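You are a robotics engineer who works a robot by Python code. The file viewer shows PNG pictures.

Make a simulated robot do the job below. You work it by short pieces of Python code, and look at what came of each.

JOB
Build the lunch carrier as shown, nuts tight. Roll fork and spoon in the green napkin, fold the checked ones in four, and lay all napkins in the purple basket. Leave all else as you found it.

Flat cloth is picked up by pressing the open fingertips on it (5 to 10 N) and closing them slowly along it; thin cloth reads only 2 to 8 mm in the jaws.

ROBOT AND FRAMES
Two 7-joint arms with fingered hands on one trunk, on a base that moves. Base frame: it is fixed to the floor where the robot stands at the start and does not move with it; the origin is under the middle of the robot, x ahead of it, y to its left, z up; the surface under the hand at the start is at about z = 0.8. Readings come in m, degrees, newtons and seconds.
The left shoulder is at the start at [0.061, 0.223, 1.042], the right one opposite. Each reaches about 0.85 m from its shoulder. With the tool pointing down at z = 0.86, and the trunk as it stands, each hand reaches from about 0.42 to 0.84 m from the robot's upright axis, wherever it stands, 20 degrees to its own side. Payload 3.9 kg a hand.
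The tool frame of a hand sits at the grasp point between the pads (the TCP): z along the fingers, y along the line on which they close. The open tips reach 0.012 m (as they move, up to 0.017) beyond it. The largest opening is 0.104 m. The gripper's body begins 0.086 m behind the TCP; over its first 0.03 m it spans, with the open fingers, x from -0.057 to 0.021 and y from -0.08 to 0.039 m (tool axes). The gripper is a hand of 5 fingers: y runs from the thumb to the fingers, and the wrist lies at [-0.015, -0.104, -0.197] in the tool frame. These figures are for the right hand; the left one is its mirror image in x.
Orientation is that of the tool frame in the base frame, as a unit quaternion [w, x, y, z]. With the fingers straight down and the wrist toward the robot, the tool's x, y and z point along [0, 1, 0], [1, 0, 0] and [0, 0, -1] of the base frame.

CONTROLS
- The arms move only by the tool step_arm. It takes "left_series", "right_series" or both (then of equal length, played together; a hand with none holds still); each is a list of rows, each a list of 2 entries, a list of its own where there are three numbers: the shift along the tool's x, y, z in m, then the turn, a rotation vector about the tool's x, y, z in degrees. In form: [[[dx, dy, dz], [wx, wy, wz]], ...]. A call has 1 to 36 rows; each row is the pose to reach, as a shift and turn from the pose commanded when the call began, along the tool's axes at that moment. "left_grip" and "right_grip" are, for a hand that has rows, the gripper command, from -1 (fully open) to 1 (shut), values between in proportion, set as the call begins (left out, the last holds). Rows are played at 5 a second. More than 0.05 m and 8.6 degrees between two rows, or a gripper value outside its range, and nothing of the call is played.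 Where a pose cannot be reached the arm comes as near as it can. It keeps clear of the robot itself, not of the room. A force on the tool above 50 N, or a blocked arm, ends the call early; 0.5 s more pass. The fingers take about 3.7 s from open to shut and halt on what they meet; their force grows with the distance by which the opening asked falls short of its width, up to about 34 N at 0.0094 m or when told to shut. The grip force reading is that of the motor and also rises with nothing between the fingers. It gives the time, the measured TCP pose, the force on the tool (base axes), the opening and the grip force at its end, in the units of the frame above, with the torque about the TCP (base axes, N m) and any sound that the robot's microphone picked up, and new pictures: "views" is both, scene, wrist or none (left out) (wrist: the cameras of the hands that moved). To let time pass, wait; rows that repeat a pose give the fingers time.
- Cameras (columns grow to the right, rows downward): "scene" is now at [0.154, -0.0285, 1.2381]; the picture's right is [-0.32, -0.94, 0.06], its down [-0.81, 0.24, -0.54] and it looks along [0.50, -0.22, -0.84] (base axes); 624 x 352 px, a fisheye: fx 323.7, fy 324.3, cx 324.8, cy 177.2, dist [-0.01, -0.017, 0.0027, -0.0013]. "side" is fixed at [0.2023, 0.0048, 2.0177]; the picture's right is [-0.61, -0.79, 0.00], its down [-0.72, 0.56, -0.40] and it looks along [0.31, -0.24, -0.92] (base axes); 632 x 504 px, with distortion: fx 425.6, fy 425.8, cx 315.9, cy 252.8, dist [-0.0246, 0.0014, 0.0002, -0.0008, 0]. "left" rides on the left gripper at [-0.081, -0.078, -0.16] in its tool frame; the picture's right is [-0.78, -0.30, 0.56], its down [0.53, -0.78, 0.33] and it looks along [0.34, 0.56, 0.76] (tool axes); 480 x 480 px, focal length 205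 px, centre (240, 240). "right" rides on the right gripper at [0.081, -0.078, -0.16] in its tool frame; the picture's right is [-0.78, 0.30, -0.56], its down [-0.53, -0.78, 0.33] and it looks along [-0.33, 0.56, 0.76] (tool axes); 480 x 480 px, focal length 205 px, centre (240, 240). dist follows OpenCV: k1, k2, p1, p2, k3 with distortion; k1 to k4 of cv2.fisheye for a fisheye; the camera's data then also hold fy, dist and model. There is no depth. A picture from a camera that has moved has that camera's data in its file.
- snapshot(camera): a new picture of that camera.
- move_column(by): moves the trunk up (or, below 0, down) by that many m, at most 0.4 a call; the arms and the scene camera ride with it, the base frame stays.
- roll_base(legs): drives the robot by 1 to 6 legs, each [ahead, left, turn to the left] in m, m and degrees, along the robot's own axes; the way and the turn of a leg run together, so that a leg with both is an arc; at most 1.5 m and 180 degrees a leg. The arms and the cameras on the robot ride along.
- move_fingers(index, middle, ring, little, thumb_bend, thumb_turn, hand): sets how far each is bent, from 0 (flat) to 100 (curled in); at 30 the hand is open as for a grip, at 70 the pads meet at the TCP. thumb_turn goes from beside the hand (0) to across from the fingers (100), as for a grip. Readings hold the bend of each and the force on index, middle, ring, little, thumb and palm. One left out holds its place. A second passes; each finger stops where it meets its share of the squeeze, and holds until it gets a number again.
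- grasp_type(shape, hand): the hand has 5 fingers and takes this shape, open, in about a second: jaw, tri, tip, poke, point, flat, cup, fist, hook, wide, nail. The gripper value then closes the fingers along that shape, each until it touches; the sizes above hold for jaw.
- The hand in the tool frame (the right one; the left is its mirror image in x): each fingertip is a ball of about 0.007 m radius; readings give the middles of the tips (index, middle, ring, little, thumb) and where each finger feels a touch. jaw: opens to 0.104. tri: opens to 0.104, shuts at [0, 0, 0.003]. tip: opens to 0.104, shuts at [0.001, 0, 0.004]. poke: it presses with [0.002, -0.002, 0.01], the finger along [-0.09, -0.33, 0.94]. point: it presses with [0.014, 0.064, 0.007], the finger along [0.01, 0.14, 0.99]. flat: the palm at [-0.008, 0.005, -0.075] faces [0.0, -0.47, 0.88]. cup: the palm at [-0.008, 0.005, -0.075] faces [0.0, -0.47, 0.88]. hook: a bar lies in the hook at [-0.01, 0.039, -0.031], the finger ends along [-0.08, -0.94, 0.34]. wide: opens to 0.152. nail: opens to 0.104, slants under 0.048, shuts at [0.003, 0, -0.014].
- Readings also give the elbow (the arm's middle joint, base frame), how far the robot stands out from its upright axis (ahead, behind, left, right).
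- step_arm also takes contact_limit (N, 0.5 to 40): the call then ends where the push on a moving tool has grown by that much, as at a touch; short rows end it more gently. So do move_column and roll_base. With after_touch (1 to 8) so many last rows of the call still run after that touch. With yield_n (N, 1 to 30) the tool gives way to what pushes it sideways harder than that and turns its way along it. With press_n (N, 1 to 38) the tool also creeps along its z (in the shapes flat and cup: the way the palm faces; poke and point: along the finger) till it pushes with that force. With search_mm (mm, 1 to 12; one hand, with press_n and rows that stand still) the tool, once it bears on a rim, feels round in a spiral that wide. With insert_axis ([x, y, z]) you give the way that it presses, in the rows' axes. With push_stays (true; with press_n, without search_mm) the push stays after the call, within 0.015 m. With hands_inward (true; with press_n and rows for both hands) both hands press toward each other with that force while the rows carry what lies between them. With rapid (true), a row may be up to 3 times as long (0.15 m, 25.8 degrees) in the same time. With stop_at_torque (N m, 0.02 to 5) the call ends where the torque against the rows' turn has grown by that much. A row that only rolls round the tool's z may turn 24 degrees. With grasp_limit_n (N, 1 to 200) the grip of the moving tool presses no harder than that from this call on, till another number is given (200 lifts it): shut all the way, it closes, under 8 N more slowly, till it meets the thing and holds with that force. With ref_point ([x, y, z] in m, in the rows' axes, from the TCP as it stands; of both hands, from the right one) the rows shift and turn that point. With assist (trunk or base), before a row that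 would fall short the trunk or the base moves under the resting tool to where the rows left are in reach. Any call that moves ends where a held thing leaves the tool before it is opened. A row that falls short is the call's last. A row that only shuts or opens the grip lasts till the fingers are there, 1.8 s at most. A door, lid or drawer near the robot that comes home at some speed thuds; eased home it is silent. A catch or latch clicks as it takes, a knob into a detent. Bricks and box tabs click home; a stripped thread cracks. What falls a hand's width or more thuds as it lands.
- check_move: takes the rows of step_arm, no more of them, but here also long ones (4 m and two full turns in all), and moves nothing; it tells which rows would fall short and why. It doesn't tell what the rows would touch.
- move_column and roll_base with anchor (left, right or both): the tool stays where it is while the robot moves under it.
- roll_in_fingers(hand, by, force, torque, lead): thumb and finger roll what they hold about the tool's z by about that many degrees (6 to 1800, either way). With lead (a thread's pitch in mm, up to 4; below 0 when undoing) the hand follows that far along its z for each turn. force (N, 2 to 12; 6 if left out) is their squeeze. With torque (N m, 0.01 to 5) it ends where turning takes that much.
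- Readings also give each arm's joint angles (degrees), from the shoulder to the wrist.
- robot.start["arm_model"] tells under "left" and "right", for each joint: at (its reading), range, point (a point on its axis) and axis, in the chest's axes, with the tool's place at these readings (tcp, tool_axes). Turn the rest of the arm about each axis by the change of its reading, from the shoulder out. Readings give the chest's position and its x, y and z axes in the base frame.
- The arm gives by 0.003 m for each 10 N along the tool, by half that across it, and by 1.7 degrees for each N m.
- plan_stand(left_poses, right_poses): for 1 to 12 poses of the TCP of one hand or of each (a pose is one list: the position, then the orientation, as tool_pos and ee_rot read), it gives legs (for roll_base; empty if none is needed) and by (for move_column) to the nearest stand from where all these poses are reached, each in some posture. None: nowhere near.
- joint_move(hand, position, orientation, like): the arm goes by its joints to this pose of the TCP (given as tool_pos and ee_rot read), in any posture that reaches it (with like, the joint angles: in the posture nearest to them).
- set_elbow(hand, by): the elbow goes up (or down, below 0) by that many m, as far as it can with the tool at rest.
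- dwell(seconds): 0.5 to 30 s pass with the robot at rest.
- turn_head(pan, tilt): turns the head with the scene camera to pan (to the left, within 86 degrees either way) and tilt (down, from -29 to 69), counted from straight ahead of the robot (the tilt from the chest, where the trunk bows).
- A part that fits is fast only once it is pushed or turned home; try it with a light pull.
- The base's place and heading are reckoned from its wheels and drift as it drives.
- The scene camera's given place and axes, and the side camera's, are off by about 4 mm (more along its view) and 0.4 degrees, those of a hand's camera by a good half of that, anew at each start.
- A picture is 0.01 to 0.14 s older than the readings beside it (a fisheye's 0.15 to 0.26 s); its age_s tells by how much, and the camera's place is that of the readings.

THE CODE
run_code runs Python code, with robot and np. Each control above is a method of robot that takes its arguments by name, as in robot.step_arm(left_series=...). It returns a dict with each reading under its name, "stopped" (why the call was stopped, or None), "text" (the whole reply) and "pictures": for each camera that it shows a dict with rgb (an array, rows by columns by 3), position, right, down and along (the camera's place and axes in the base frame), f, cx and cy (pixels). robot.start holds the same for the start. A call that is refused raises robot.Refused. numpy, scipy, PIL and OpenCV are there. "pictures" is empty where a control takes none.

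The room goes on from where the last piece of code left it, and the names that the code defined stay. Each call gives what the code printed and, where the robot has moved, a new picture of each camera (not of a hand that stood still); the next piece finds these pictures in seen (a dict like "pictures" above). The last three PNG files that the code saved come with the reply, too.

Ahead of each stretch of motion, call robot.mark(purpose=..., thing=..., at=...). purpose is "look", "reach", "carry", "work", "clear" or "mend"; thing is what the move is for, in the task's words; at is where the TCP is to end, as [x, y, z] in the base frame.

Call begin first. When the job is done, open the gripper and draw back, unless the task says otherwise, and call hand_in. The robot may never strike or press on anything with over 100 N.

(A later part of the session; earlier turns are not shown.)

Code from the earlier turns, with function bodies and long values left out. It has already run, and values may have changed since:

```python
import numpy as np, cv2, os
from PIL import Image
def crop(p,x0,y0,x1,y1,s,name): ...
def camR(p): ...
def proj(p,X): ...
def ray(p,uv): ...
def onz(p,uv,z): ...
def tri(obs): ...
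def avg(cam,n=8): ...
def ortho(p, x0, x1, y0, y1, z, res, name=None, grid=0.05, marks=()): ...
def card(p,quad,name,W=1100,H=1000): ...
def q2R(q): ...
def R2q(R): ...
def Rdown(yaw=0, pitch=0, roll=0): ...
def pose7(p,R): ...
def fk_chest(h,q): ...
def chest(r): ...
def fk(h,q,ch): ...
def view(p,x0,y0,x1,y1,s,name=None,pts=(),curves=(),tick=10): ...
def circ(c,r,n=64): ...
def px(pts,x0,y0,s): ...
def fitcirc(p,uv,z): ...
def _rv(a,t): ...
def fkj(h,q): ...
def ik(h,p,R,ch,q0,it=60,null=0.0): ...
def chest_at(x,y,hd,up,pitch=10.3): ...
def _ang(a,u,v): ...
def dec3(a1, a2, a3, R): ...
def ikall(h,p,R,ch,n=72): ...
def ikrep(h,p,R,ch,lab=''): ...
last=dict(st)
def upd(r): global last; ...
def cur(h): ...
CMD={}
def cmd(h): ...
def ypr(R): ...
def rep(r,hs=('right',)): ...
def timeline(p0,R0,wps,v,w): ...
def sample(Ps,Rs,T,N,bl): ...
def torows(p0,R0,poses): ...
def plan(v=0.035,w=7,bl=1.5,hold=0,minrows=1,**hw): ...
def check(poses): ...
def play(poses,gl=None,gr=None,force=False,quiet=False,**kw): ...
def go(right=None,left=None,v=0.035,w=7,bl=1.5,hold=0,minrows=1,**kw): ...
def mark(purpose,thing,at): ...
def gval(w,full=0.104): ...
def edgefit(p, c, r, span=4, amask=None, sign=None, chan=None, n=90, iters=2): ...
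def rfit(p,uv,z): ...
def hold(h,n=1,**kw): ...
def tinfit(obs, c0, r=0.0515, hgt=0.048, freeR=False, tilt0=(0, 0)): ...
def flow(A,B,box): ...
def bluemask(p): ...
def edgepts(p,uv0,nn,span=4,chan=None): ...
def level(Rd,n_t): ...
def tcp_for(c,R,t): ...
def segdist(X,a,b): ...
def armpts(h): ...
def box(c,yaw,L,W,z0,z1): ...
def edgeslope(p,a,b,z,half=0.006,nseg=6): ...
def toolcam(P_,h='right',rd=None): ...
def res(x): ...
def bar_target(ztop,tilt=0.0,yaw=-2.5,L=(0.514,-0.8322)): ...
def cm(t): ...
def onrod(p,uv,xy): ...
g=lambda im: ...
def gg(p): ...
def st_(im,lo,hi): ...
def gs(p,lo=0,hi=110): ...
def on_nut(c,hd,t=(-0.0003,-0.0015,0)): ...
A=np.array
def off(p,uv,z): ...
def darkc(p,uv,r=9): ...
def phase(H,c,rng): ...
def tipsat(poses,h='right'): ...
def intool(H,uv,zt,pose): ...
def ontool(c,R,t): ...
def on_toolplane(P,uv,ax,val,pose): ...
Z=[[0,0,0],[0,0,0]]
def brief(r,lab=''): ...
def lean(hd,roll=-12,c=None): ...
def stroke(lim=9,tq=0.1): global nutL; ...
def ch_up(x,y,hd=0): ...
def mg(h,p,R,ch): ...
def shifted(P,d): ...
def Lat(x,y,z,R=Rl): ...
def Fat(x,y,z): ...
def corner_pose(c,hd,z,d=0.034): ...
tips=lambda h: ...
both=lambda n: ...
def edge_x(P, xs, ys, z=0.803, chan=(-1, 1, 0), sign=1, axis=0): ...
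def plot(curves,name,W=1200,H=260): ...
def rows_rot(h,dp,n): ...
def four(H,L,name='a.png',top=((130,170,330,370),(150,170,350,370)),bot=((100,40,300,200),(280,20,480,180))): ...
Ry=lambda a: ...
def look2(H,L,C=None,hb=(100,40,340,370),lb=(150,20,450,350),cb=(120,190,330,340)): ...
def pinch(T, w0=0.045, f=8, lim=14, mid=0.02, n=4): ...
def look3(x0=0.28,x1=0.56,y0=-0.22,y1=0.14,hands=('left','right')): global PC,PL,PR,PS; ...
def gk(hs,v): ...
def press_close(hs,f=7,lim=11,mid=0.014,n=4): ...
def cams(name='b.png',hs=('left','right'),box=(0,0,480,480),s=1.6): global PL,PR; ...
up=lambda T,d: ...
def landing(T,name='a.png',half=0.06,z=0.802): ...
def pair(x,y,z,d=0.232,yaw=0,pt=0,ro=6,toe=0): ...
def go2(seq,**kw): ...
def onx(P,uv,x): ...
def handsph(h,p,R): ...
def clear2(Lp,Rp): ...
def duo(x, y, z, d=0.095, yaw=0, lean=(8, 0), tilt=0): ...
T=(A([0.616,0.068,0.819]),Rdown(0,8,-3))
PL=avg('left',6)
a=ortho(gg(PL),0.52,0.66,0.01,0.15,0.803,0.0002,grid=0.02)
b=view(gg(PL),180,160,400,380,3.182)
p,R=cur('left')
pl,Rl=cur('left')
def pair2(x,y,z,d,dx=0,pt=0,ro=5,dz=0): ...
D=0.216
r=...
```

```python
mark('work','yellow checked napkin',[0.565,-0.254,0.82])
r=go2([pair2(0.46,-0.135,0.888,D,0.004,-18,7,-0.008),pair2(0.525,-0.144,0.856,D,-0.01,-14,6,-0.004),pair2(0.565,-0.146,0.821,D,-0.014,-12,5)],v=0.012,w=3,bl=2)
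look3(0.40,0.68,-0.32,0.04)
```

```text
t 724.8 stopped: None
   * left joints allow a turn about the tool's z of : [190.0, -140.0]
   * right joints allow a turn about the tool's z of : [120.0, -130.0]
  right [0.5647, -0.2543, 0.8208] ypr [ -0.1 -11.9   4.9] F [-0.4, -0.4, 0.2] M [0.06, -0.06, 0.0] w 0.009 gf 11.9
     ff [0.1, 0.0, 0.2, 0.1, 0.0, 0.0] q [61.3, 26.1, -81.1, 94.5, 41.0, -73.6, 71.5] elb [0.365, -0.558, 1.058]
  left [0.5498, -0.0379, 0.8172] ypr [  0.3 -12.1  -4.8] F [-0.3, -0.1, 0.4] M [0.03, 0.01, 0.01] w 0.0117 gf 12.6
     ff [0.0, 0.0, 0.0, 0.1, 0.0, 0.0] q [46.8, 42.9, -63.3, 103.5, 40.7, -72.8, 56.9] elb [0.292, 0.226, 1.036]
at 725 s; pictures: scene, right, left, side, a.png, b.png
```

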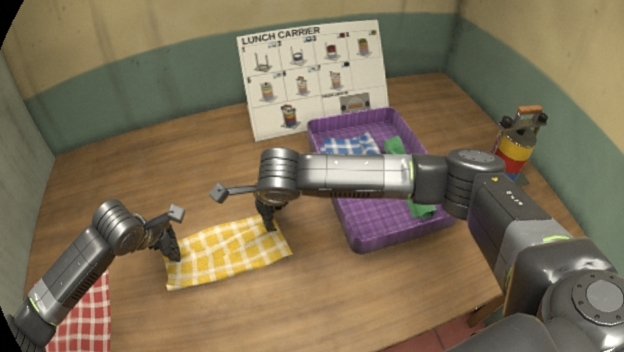

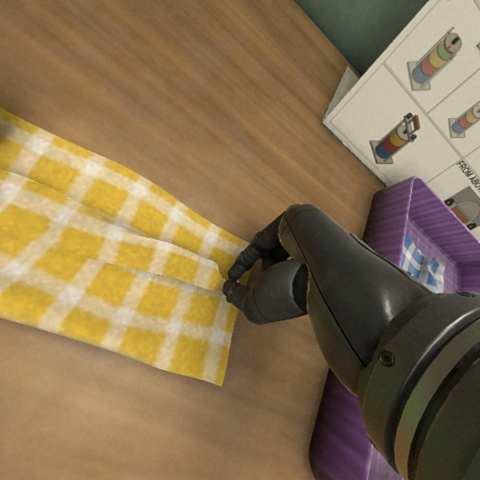

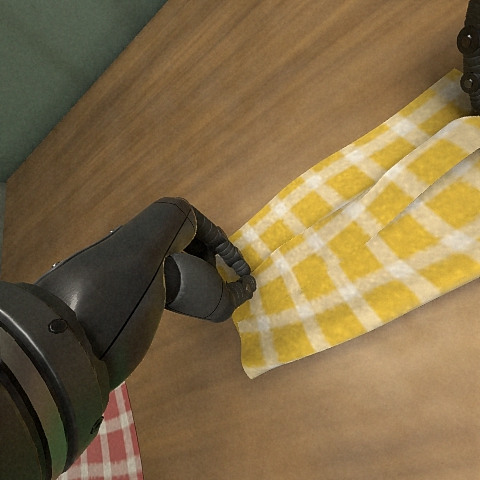

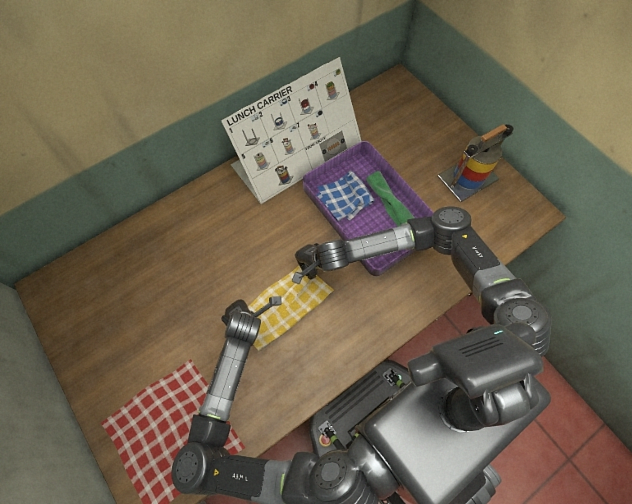

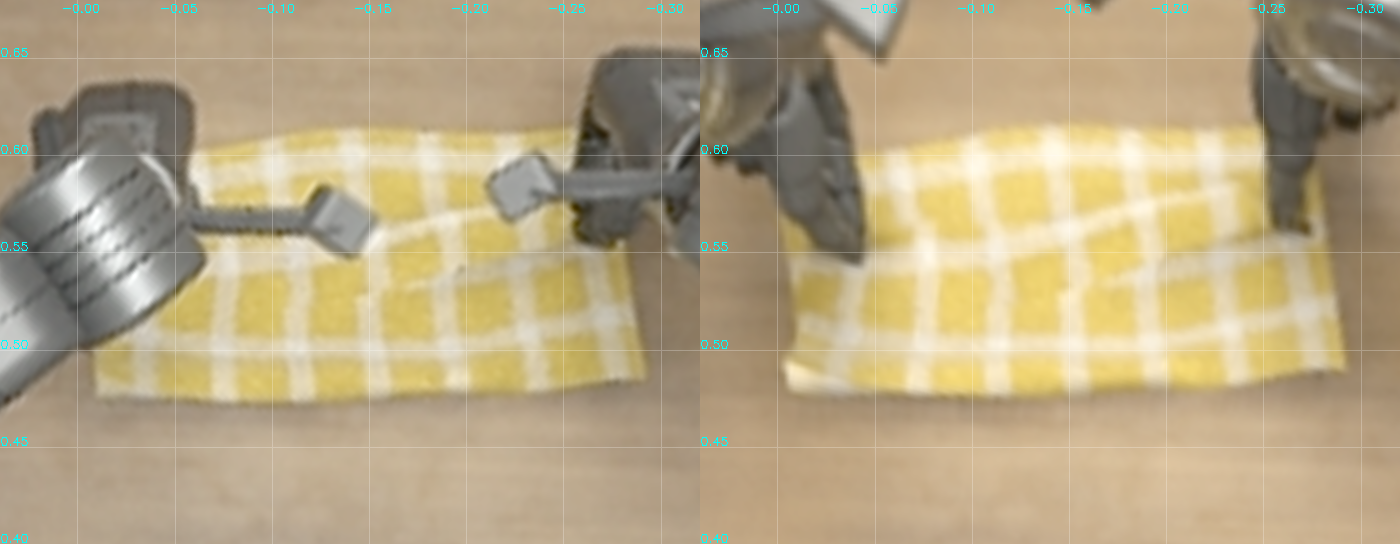

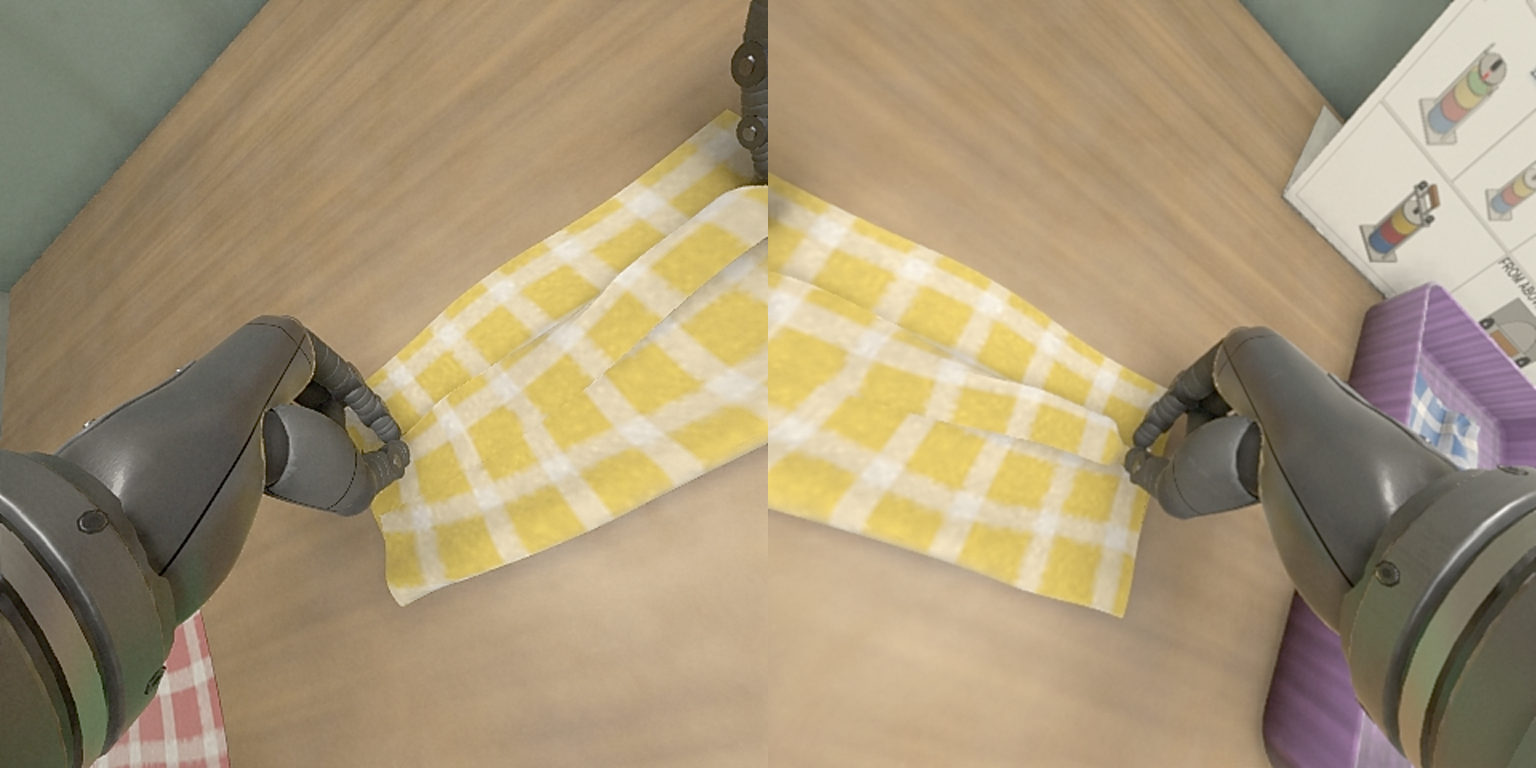

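```python
mark('clear','yellow checked napkin',[0.62,-0.254,0.85])
s0=pair2(0.568,-0.146,0.820,D,-0.02,-10,5,0.004); s0['left']=(s0['left'][0],Rdown(0,-3,-5))
r=go2([s0],minrows=7,gl=gval(0.05),gr=gval(0.024),quiet=True)
cams('c.png',box=(0,110,320,430),s=2.4)
print(cur('left')[0],cur('right')[0],last['left_fingertips'],last['left_grip_width'])
PL=avg('left',8);view(gs(PL,20,170),190,200,350,400,6,'a.png');
```

```text
[ 0.5469 -0.0378  0.82  ] [ 0.5674 -0.2541  0.8204] [[-0.0012, 0.033, 0.0037], [0.0072, -0.0036, -0.0467], [0.025, -0.0066, -0.0551], [0.0356, -0.0081, -0.0609], [-0.0002, -0.0328, 0.0038]] 0.0503
at 727 s; pictures: scene, right, left, side, c.png, a.png
```

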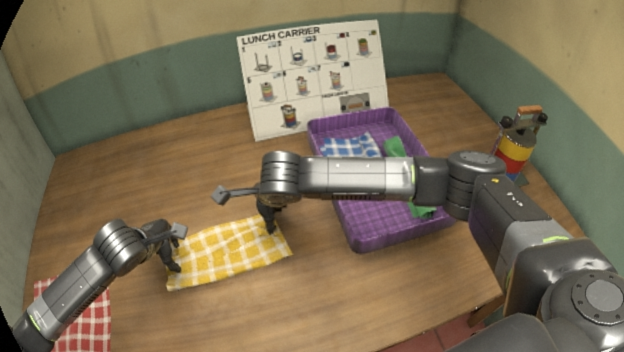

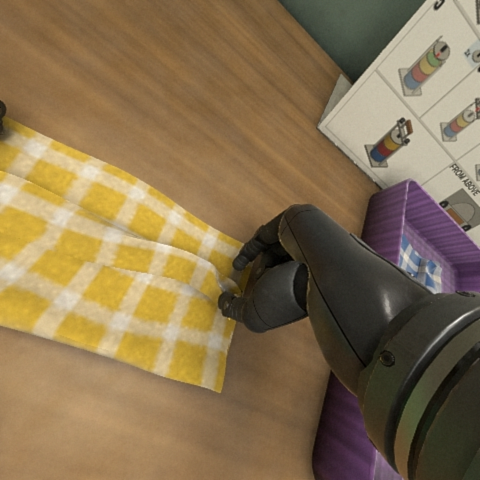

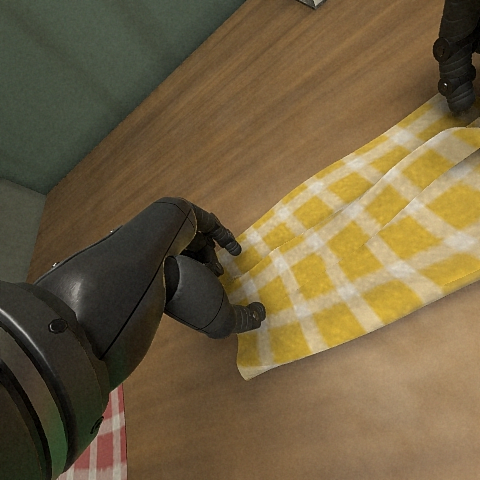

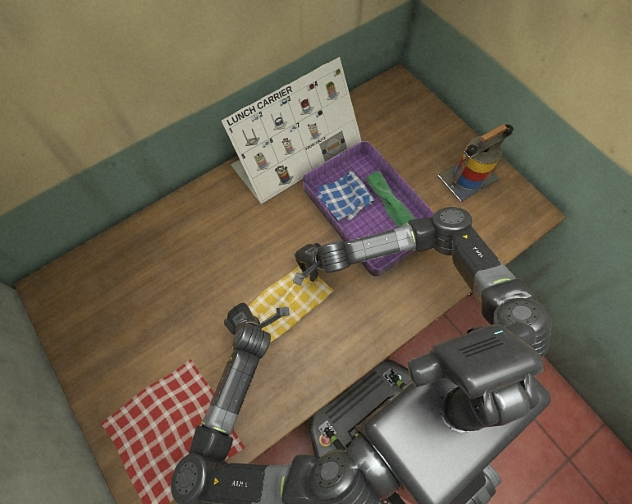

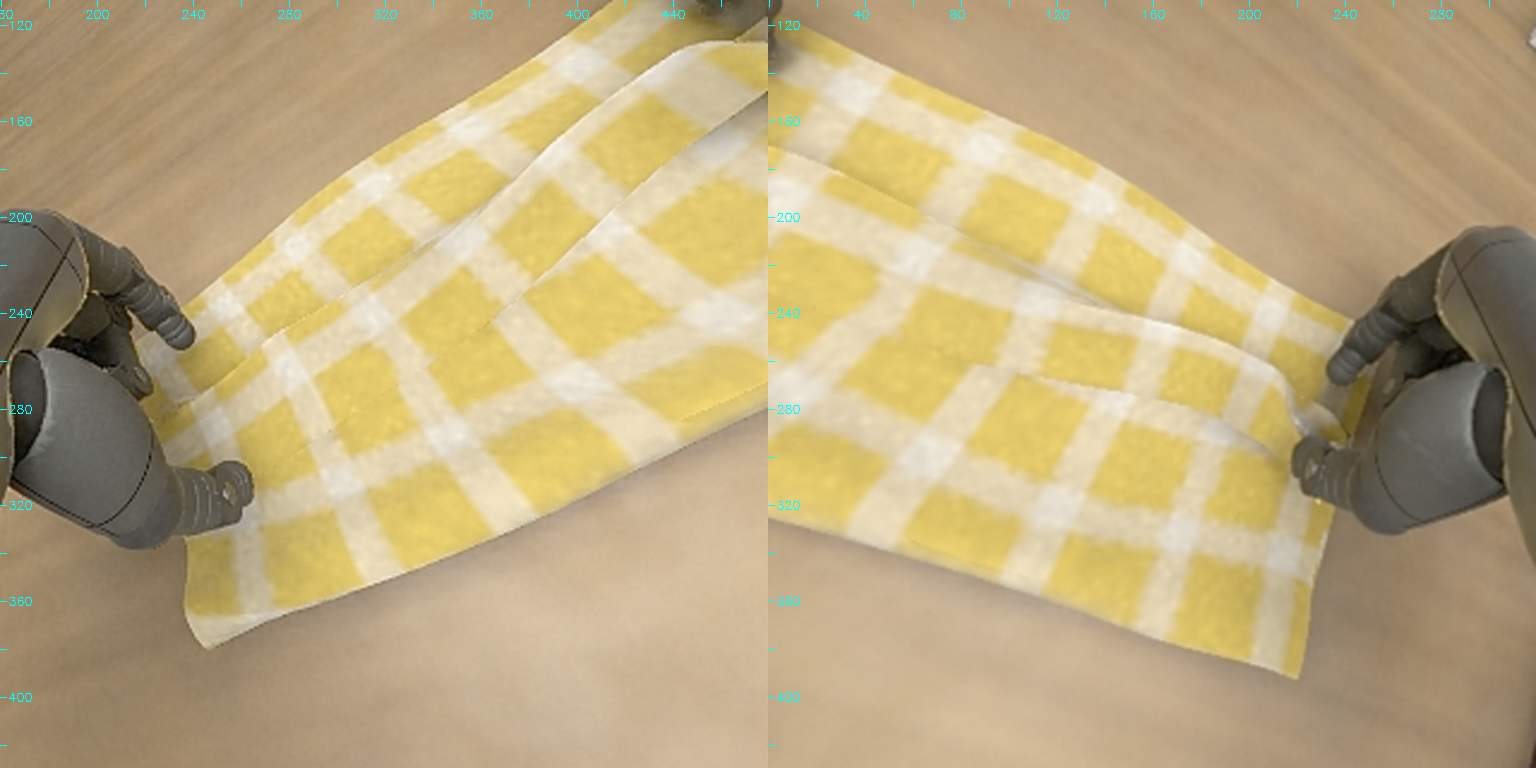

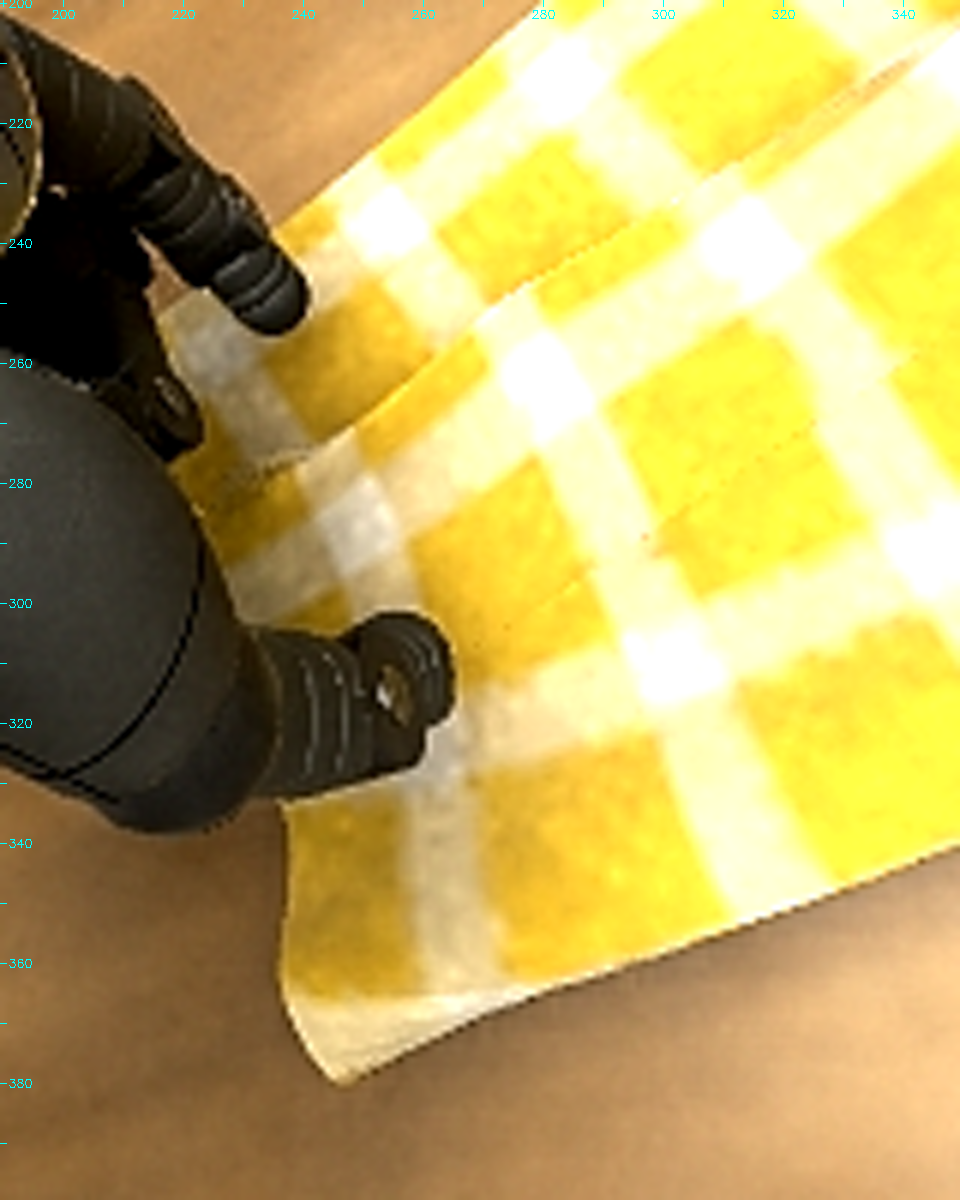

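```python
pl,Rl=cmd('left');pr,Rr=cmd('right')
Rl2=Rdown(0,3,-5)
r=go(left=[(pl+[0.008,0,0.001],Rl2),(pl+[0.05,0,0.0015],Rl2),(pl+[0.085,0,0.003],Rl2),(pl+[0.098,0,0.028],Rl2)],
     right=[(pr+[0.02,0,0.0],Rdown(0,-9,5),0.004),(pr+[0.042,0,0.005],Rdown(0,-7,5),0.004),(pr+[0.05,0,0.03],Rdown(0,-6,5))],v=0.008)
look3(0.40,0.68,-0.32,0.04)
```

```text
t 731.0 stopped: None
   * left joints allow a turn about the tool's z of : [130.0, -140.0]
   * right joints allow a turn about the tool's z of : [100.0, -120.0]
  right [0.6175, -0.2542, 0.8503] ypr [ 0.3 -5.9  5.3] F [-0.5, -0.5, -0.4] M [0.08, -0.1, 0.0] w 0.0242 gf 0.0
     ff [0.1, 0.0, 0.0, 0.0, 0.1, 0.0] q [64.7, 24.4, -79.7, 89.2, 39.5, -70.5, 68.7] elb [0.377, -0.549, 1.073]
  left [0.6451, -0.0375, 0.8482] ypr [-0.1  2.6 -4.9] F [0.3, -0.1, 0.1] M [-0.01, 0.06, 0.01] w 0.0507 gf 0.0
     ff [0.0, 0.0, 0.0, 0.0, 0.0, 0.0] q [51.4, 39.0, -63.4, 94.5, 31.1, -62.9, 56.7] elb [0.316, 0.208, 1.043]
at 731 s; pictures: scene, right, left, side, a.png, b.png
```

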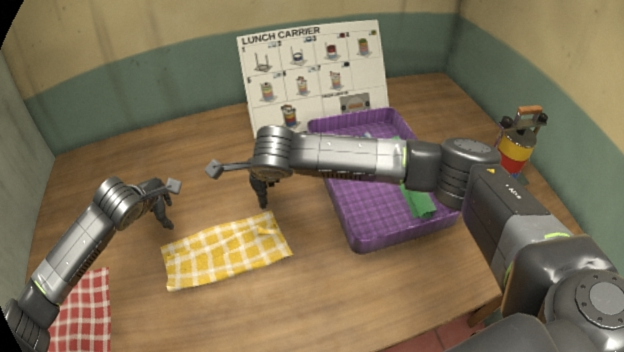

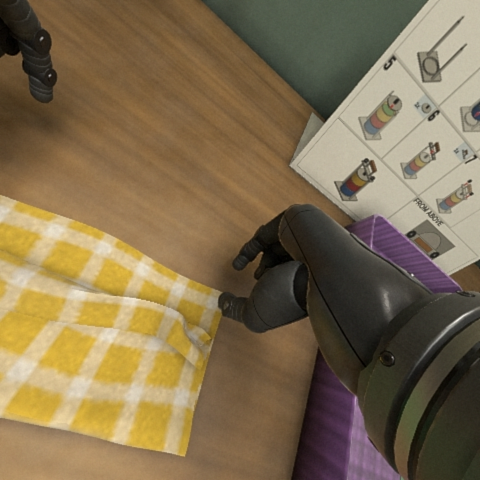

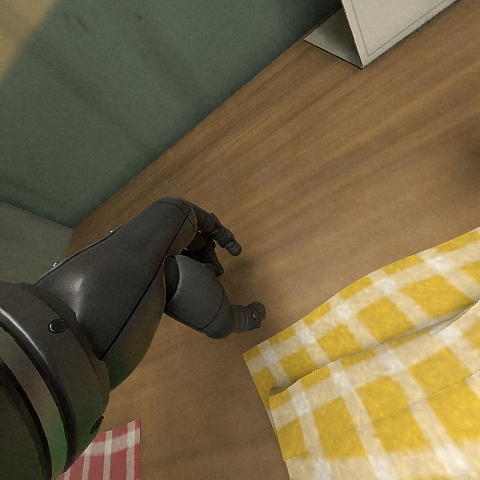

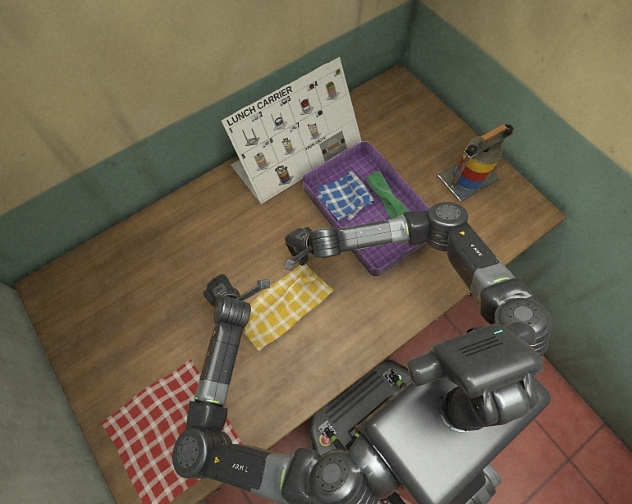

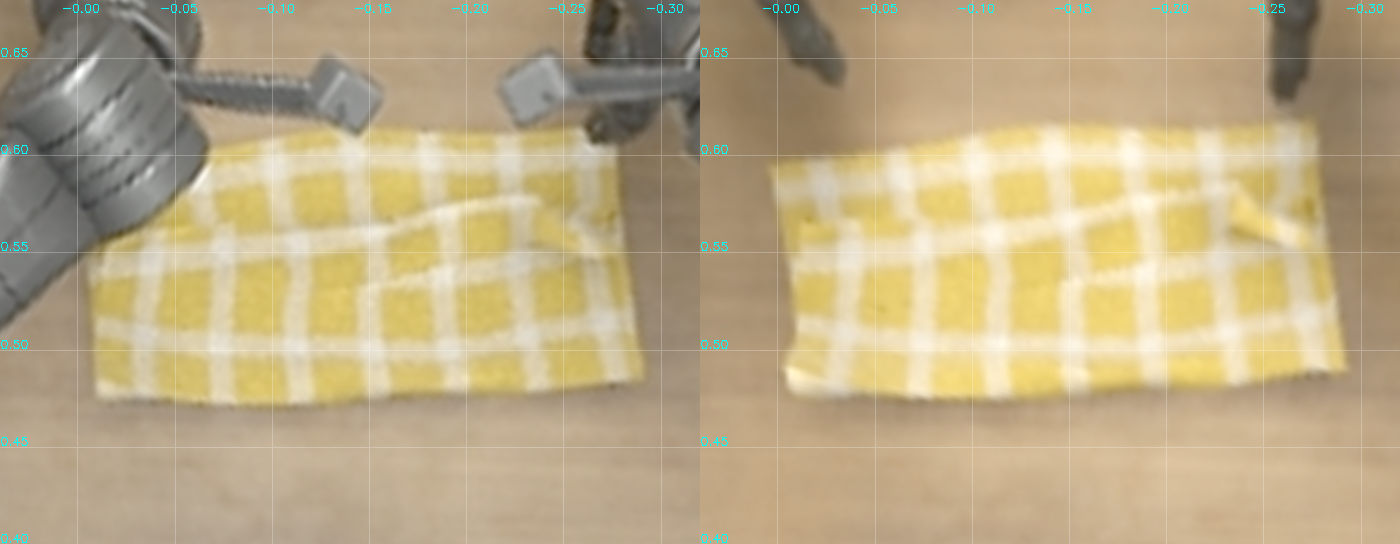

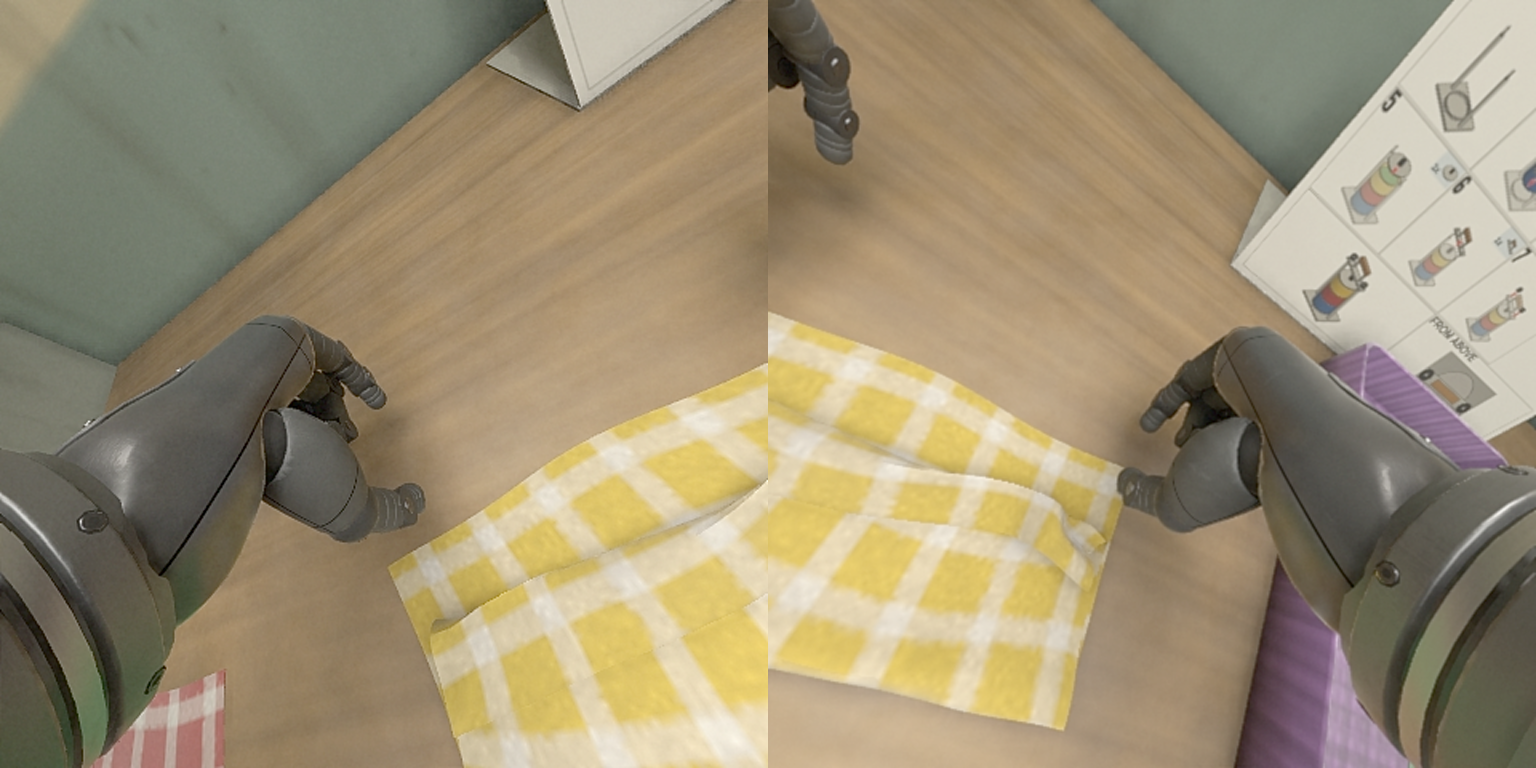

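```python
PL=avg('left',8);PR=avg('right',8)
a=ortho(gs(PL,20,190),0.46,0.63,-0.16,0.02,0.805,0.00025,grid=0.02,marks=[(0.493,-0.045,0.007),(0.523,-0.045,0.007)])
b=ortho(gs(PR,20,190),0.46,0.63,-0.31,-0.13,0.805,0.00025,grid=0.02,marks=[(0.524,-0.238,0.007),(0.554,-0.238,0.007)])
Image.fromarray(np.hstack([a,b])).save('a.png')
```

```text
at 731 s; pictures: a.png
```

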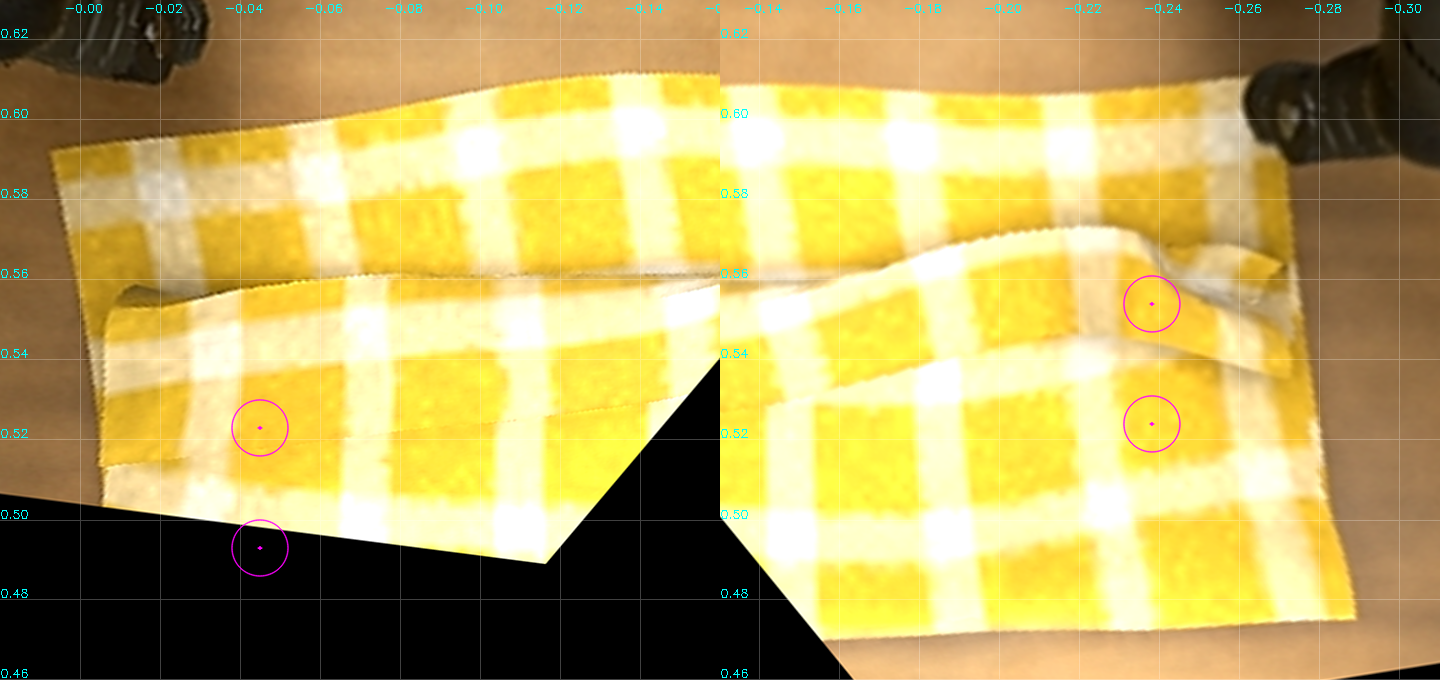

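```python
TL=(A([0.5085,-0.042,0.819]),Rdown(0,0.0,-4));TR=(A([0.535,-0.244,0.817]),Rdown(0,-0.6,4))
mark('mend','yellow checked napkin',TR[0])
r=go(left=[up(TL,0.018)],right=[up(TR,0.018)],v=0.02,minrows=8,gl=gval(0.013),gr=gval(0.013),quiet=True)
r=go(left=[TL],right=[TR],v=0.005,gl=gval(0.018),gr=gval(0.018))
r=upd(robot.step_arm(left_series=[Z]*3,right_series=[Z]*3,press_n=4)); CMD.clear(); rep(r,('left','right'))
print(r['left_fingertips'][0],r['left_fingertips'][4],r['right_fingertips'][0],r['right_fingertips'][4])
pl,Rl=cur('left');pr,Rr=cur('right')
n=13
P={'left':[(pl+[0.036*min(1,(i+1)/n),0,0],Rl) for i in range(n)],'right':[(pr+[0.027*min(1,(i+1)/10),0,0],Rr) for i in range(n)]}
r=play(P,gl=gval(0.09),gr=gval(0.072),press_n=4)
print(r['left_fingertips'][0],r['left_fingertips'][4],r['right_fingertips'][0],r['right_fingertips'][4])
cams('c.png',box=(0,110,320,430),s=2.4)
```

```text
t 734.8 stopped: None
   * left joints allow a turn about the tool's z of : [230.0, -100.0]
   * right joints allow a turn about the tool's z of : [110.0, -60.0]
  right [0.5338, -0.2435, 0.8168] ypr [ 0.1 -0.5  4.1] F [-0.9, -0.3, 0.5] M [0.03, -0.1, -0.01] w 0.0195 gf 0.1
     ff [0.0, 0.0, 0.1, 0.0, 0.0, 0.0] q [56.9, 27.5, -85.1, 106.2, 22.2, -77.3, 83.7] elb [0.349, -0.565, 1.038]
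  left [0.5072, -0.0416, 0.8158] ypr [-0.1 -0.2 -3.9] F [0.0, 0.1, 0.1] M [-0.03, 0.03, 0.0] w 0.0199 gf 0.0
     ff [0.0, 0.0, 0.0, 0.0, 0.0, 0.0] q [38.8, 48.6, -66.2, 118.8, 20.2, -71.0, 70.4] elb [0.253, 0.249, 1.028]
t 736.0 stopped: None
   * left_mean force : [0.16, 0.17, 1.95]
   * right_mean force : [-0.54, -0.36, 0.48]
   * left joints allow a turn about the tool's z of : [230.0, -110.0]
   * right joints allow a turn about the tool's z of : [110.0, -60.0]
  left [0.5076, -0.042, 0.8129] ypr [-0.1  0.2 -3.9] F [0.1, 0.6, 4.4] M [-0.02, -0.03, 0.02] w 0.0179 gf 0.1
     ff [0.0, 0.1, 0.0, 0.0, 0.0, 0.0] q [38.4, 48.4, -66.3, 118.3, 19.5, -70.6, 70.5] elb [0.252, 0.249, 1.026]
  right [0.5333, -0.2438, 0.8128] ypr [ 0.2 -0.4  4.1] F [-0.3, -0.8, 0.7] M [0.1, -0.08, 0.03] w 0.0195 gf 0.0
     ff [0.0, 0.0, 0.1, 0.0, 0.0, 0.0] q [56.4, 27.5, -85.3, 105.8, 21.6, -76.8, 83.8] elb [0.348, -0.565, 1.036]
[0.0007, 0.0153, 0.0035] [-0.0006, -0.0177, 0.0034] [0.0009, 0.0161, 0.0045] [0.0003, -0.0175, 0.0025]
t 739.2 stopped: None
   * left joints allow a turn about the tool's z of : [220.0, -120.0]
   * right joints allow a turn about the tool's z of : [120.0, -60.0]
  left [0.5436, -0.0423, 0.8113] ypr [-0.1  0.4 -4. ] F [-0.3, 0.3, 3.8] M [-0.05, -0.18, 0.01] w 0.092 gf 0.1
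     ff [0.1, 0.1, 0.0, 0.0, 0.1, 0.0] q [41.0, 45.4, -65.3, 111.3, 22.2, -68.0, 66.8] elb [0.268, 0.236, 1.024]
  right [0.5602, -0.243, 0.8121] ypr [ 0.2 -0.2  4.2] F [-1.3, -0.2, 3.0] M [0.08, -0.22, 0.04] w 0.071 gf 0.1
     ff [0.1, 0.0, 0.0, 0.1, 0.0, 0.0] q [57.4, 26.1, -84.1, 100.4, 23.2, -73.7, 80.9] elb [0.354, -0.557, 1.038]
[-0.0001, 0.0536, 0.0044] [0.0005, -0.0539, 0.0026] [-0.0002, 0.0429, 0.0037] [0.0002, -0.0435, 0.0036]
at 739 s; pictures: scene, right, left, side, c.png
```

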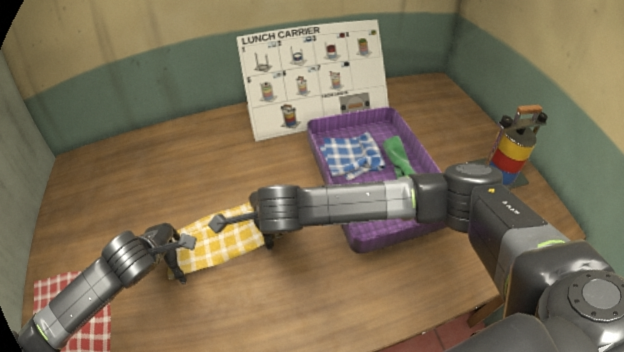

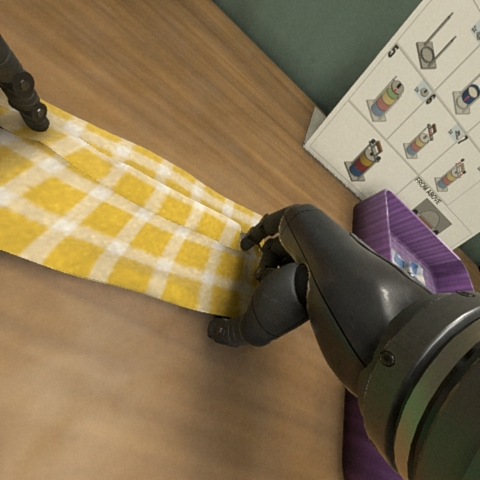

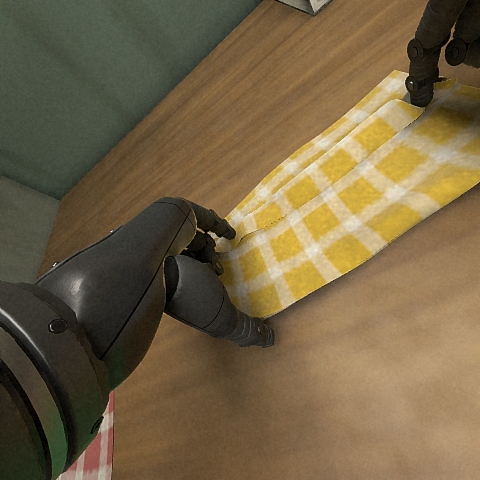

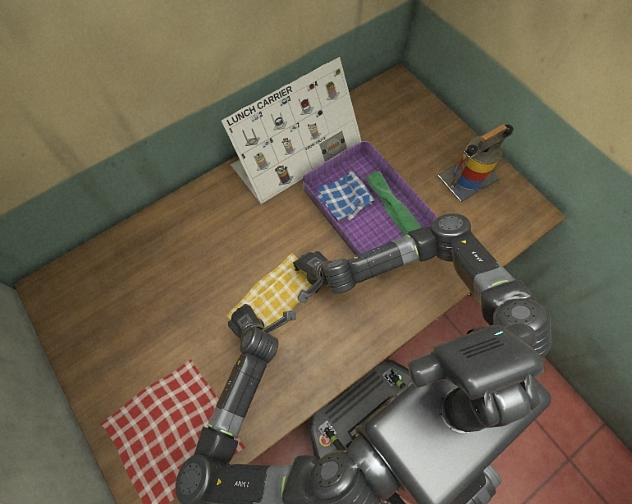

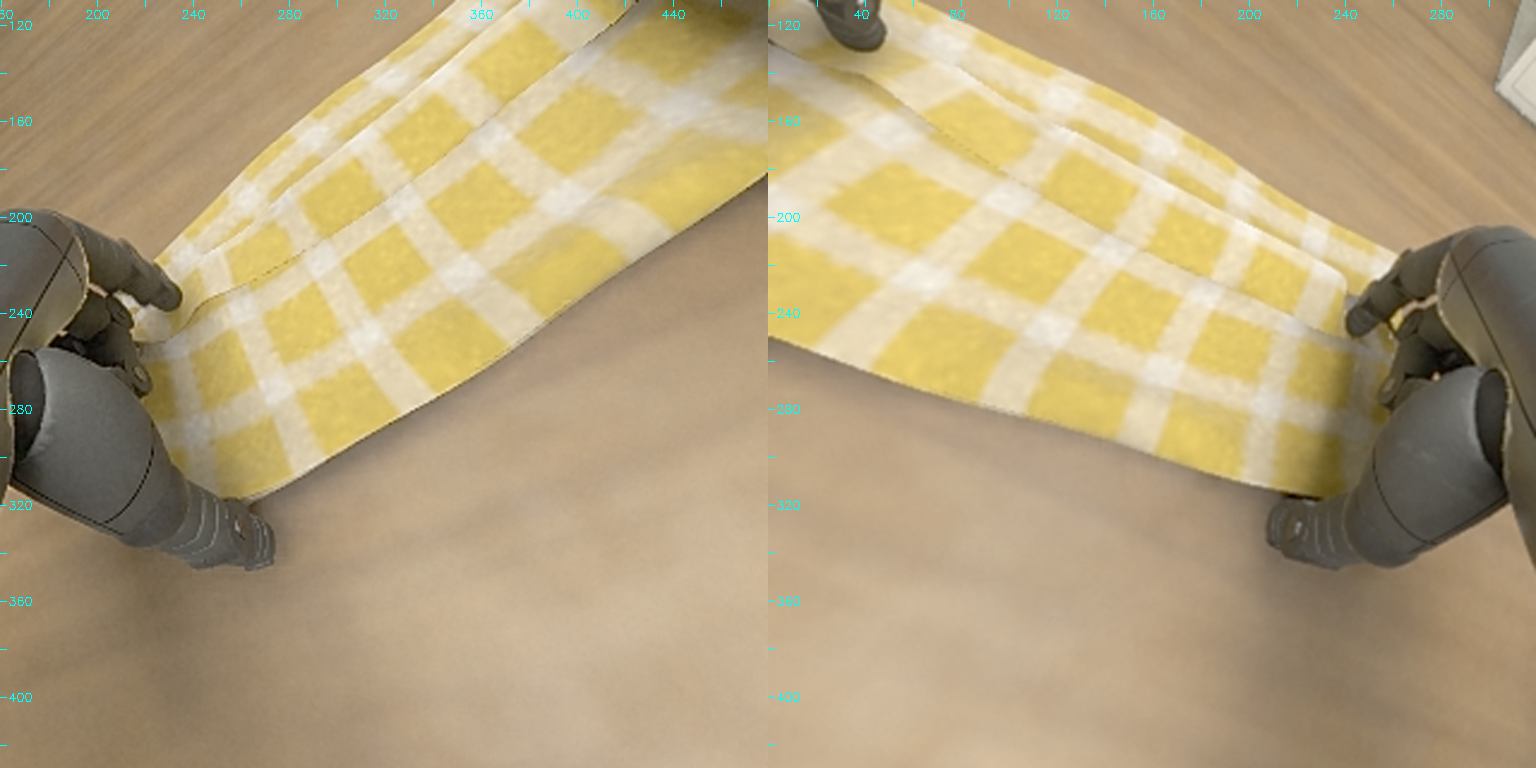

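```python
pl,Rl=cur('left');pr,Rr=cur('right')
r=go(left=[(pl+[0,0,0.02],Rl)],right=[(pr+[0,0,0.02],Rr)],v=0.008,quiet=True)
PL=avg('left',8);PR=avg('right',8)
a=ortho(gs(PL,20,190),0.49,0.68,-0.16,0.02,0.805,0.00025,grid=0.02)
b=ortho(gs(PR,20,190),0.49,0.68,-0.31,-0.13,0.805,0.00025,grid=0.02)
Image.fromarray(np.hstack([a,b])).save('a.png')
look3(0.44,0.72,-0.32,0.04,hands=()); import shutil; shutil.copy('a.png','b.png'); Image.fromarray(np.hstack([a,b])).save('a.png')
```

```text
at 741 s; pictures: scene, right, left, side, b.png, a.png
```

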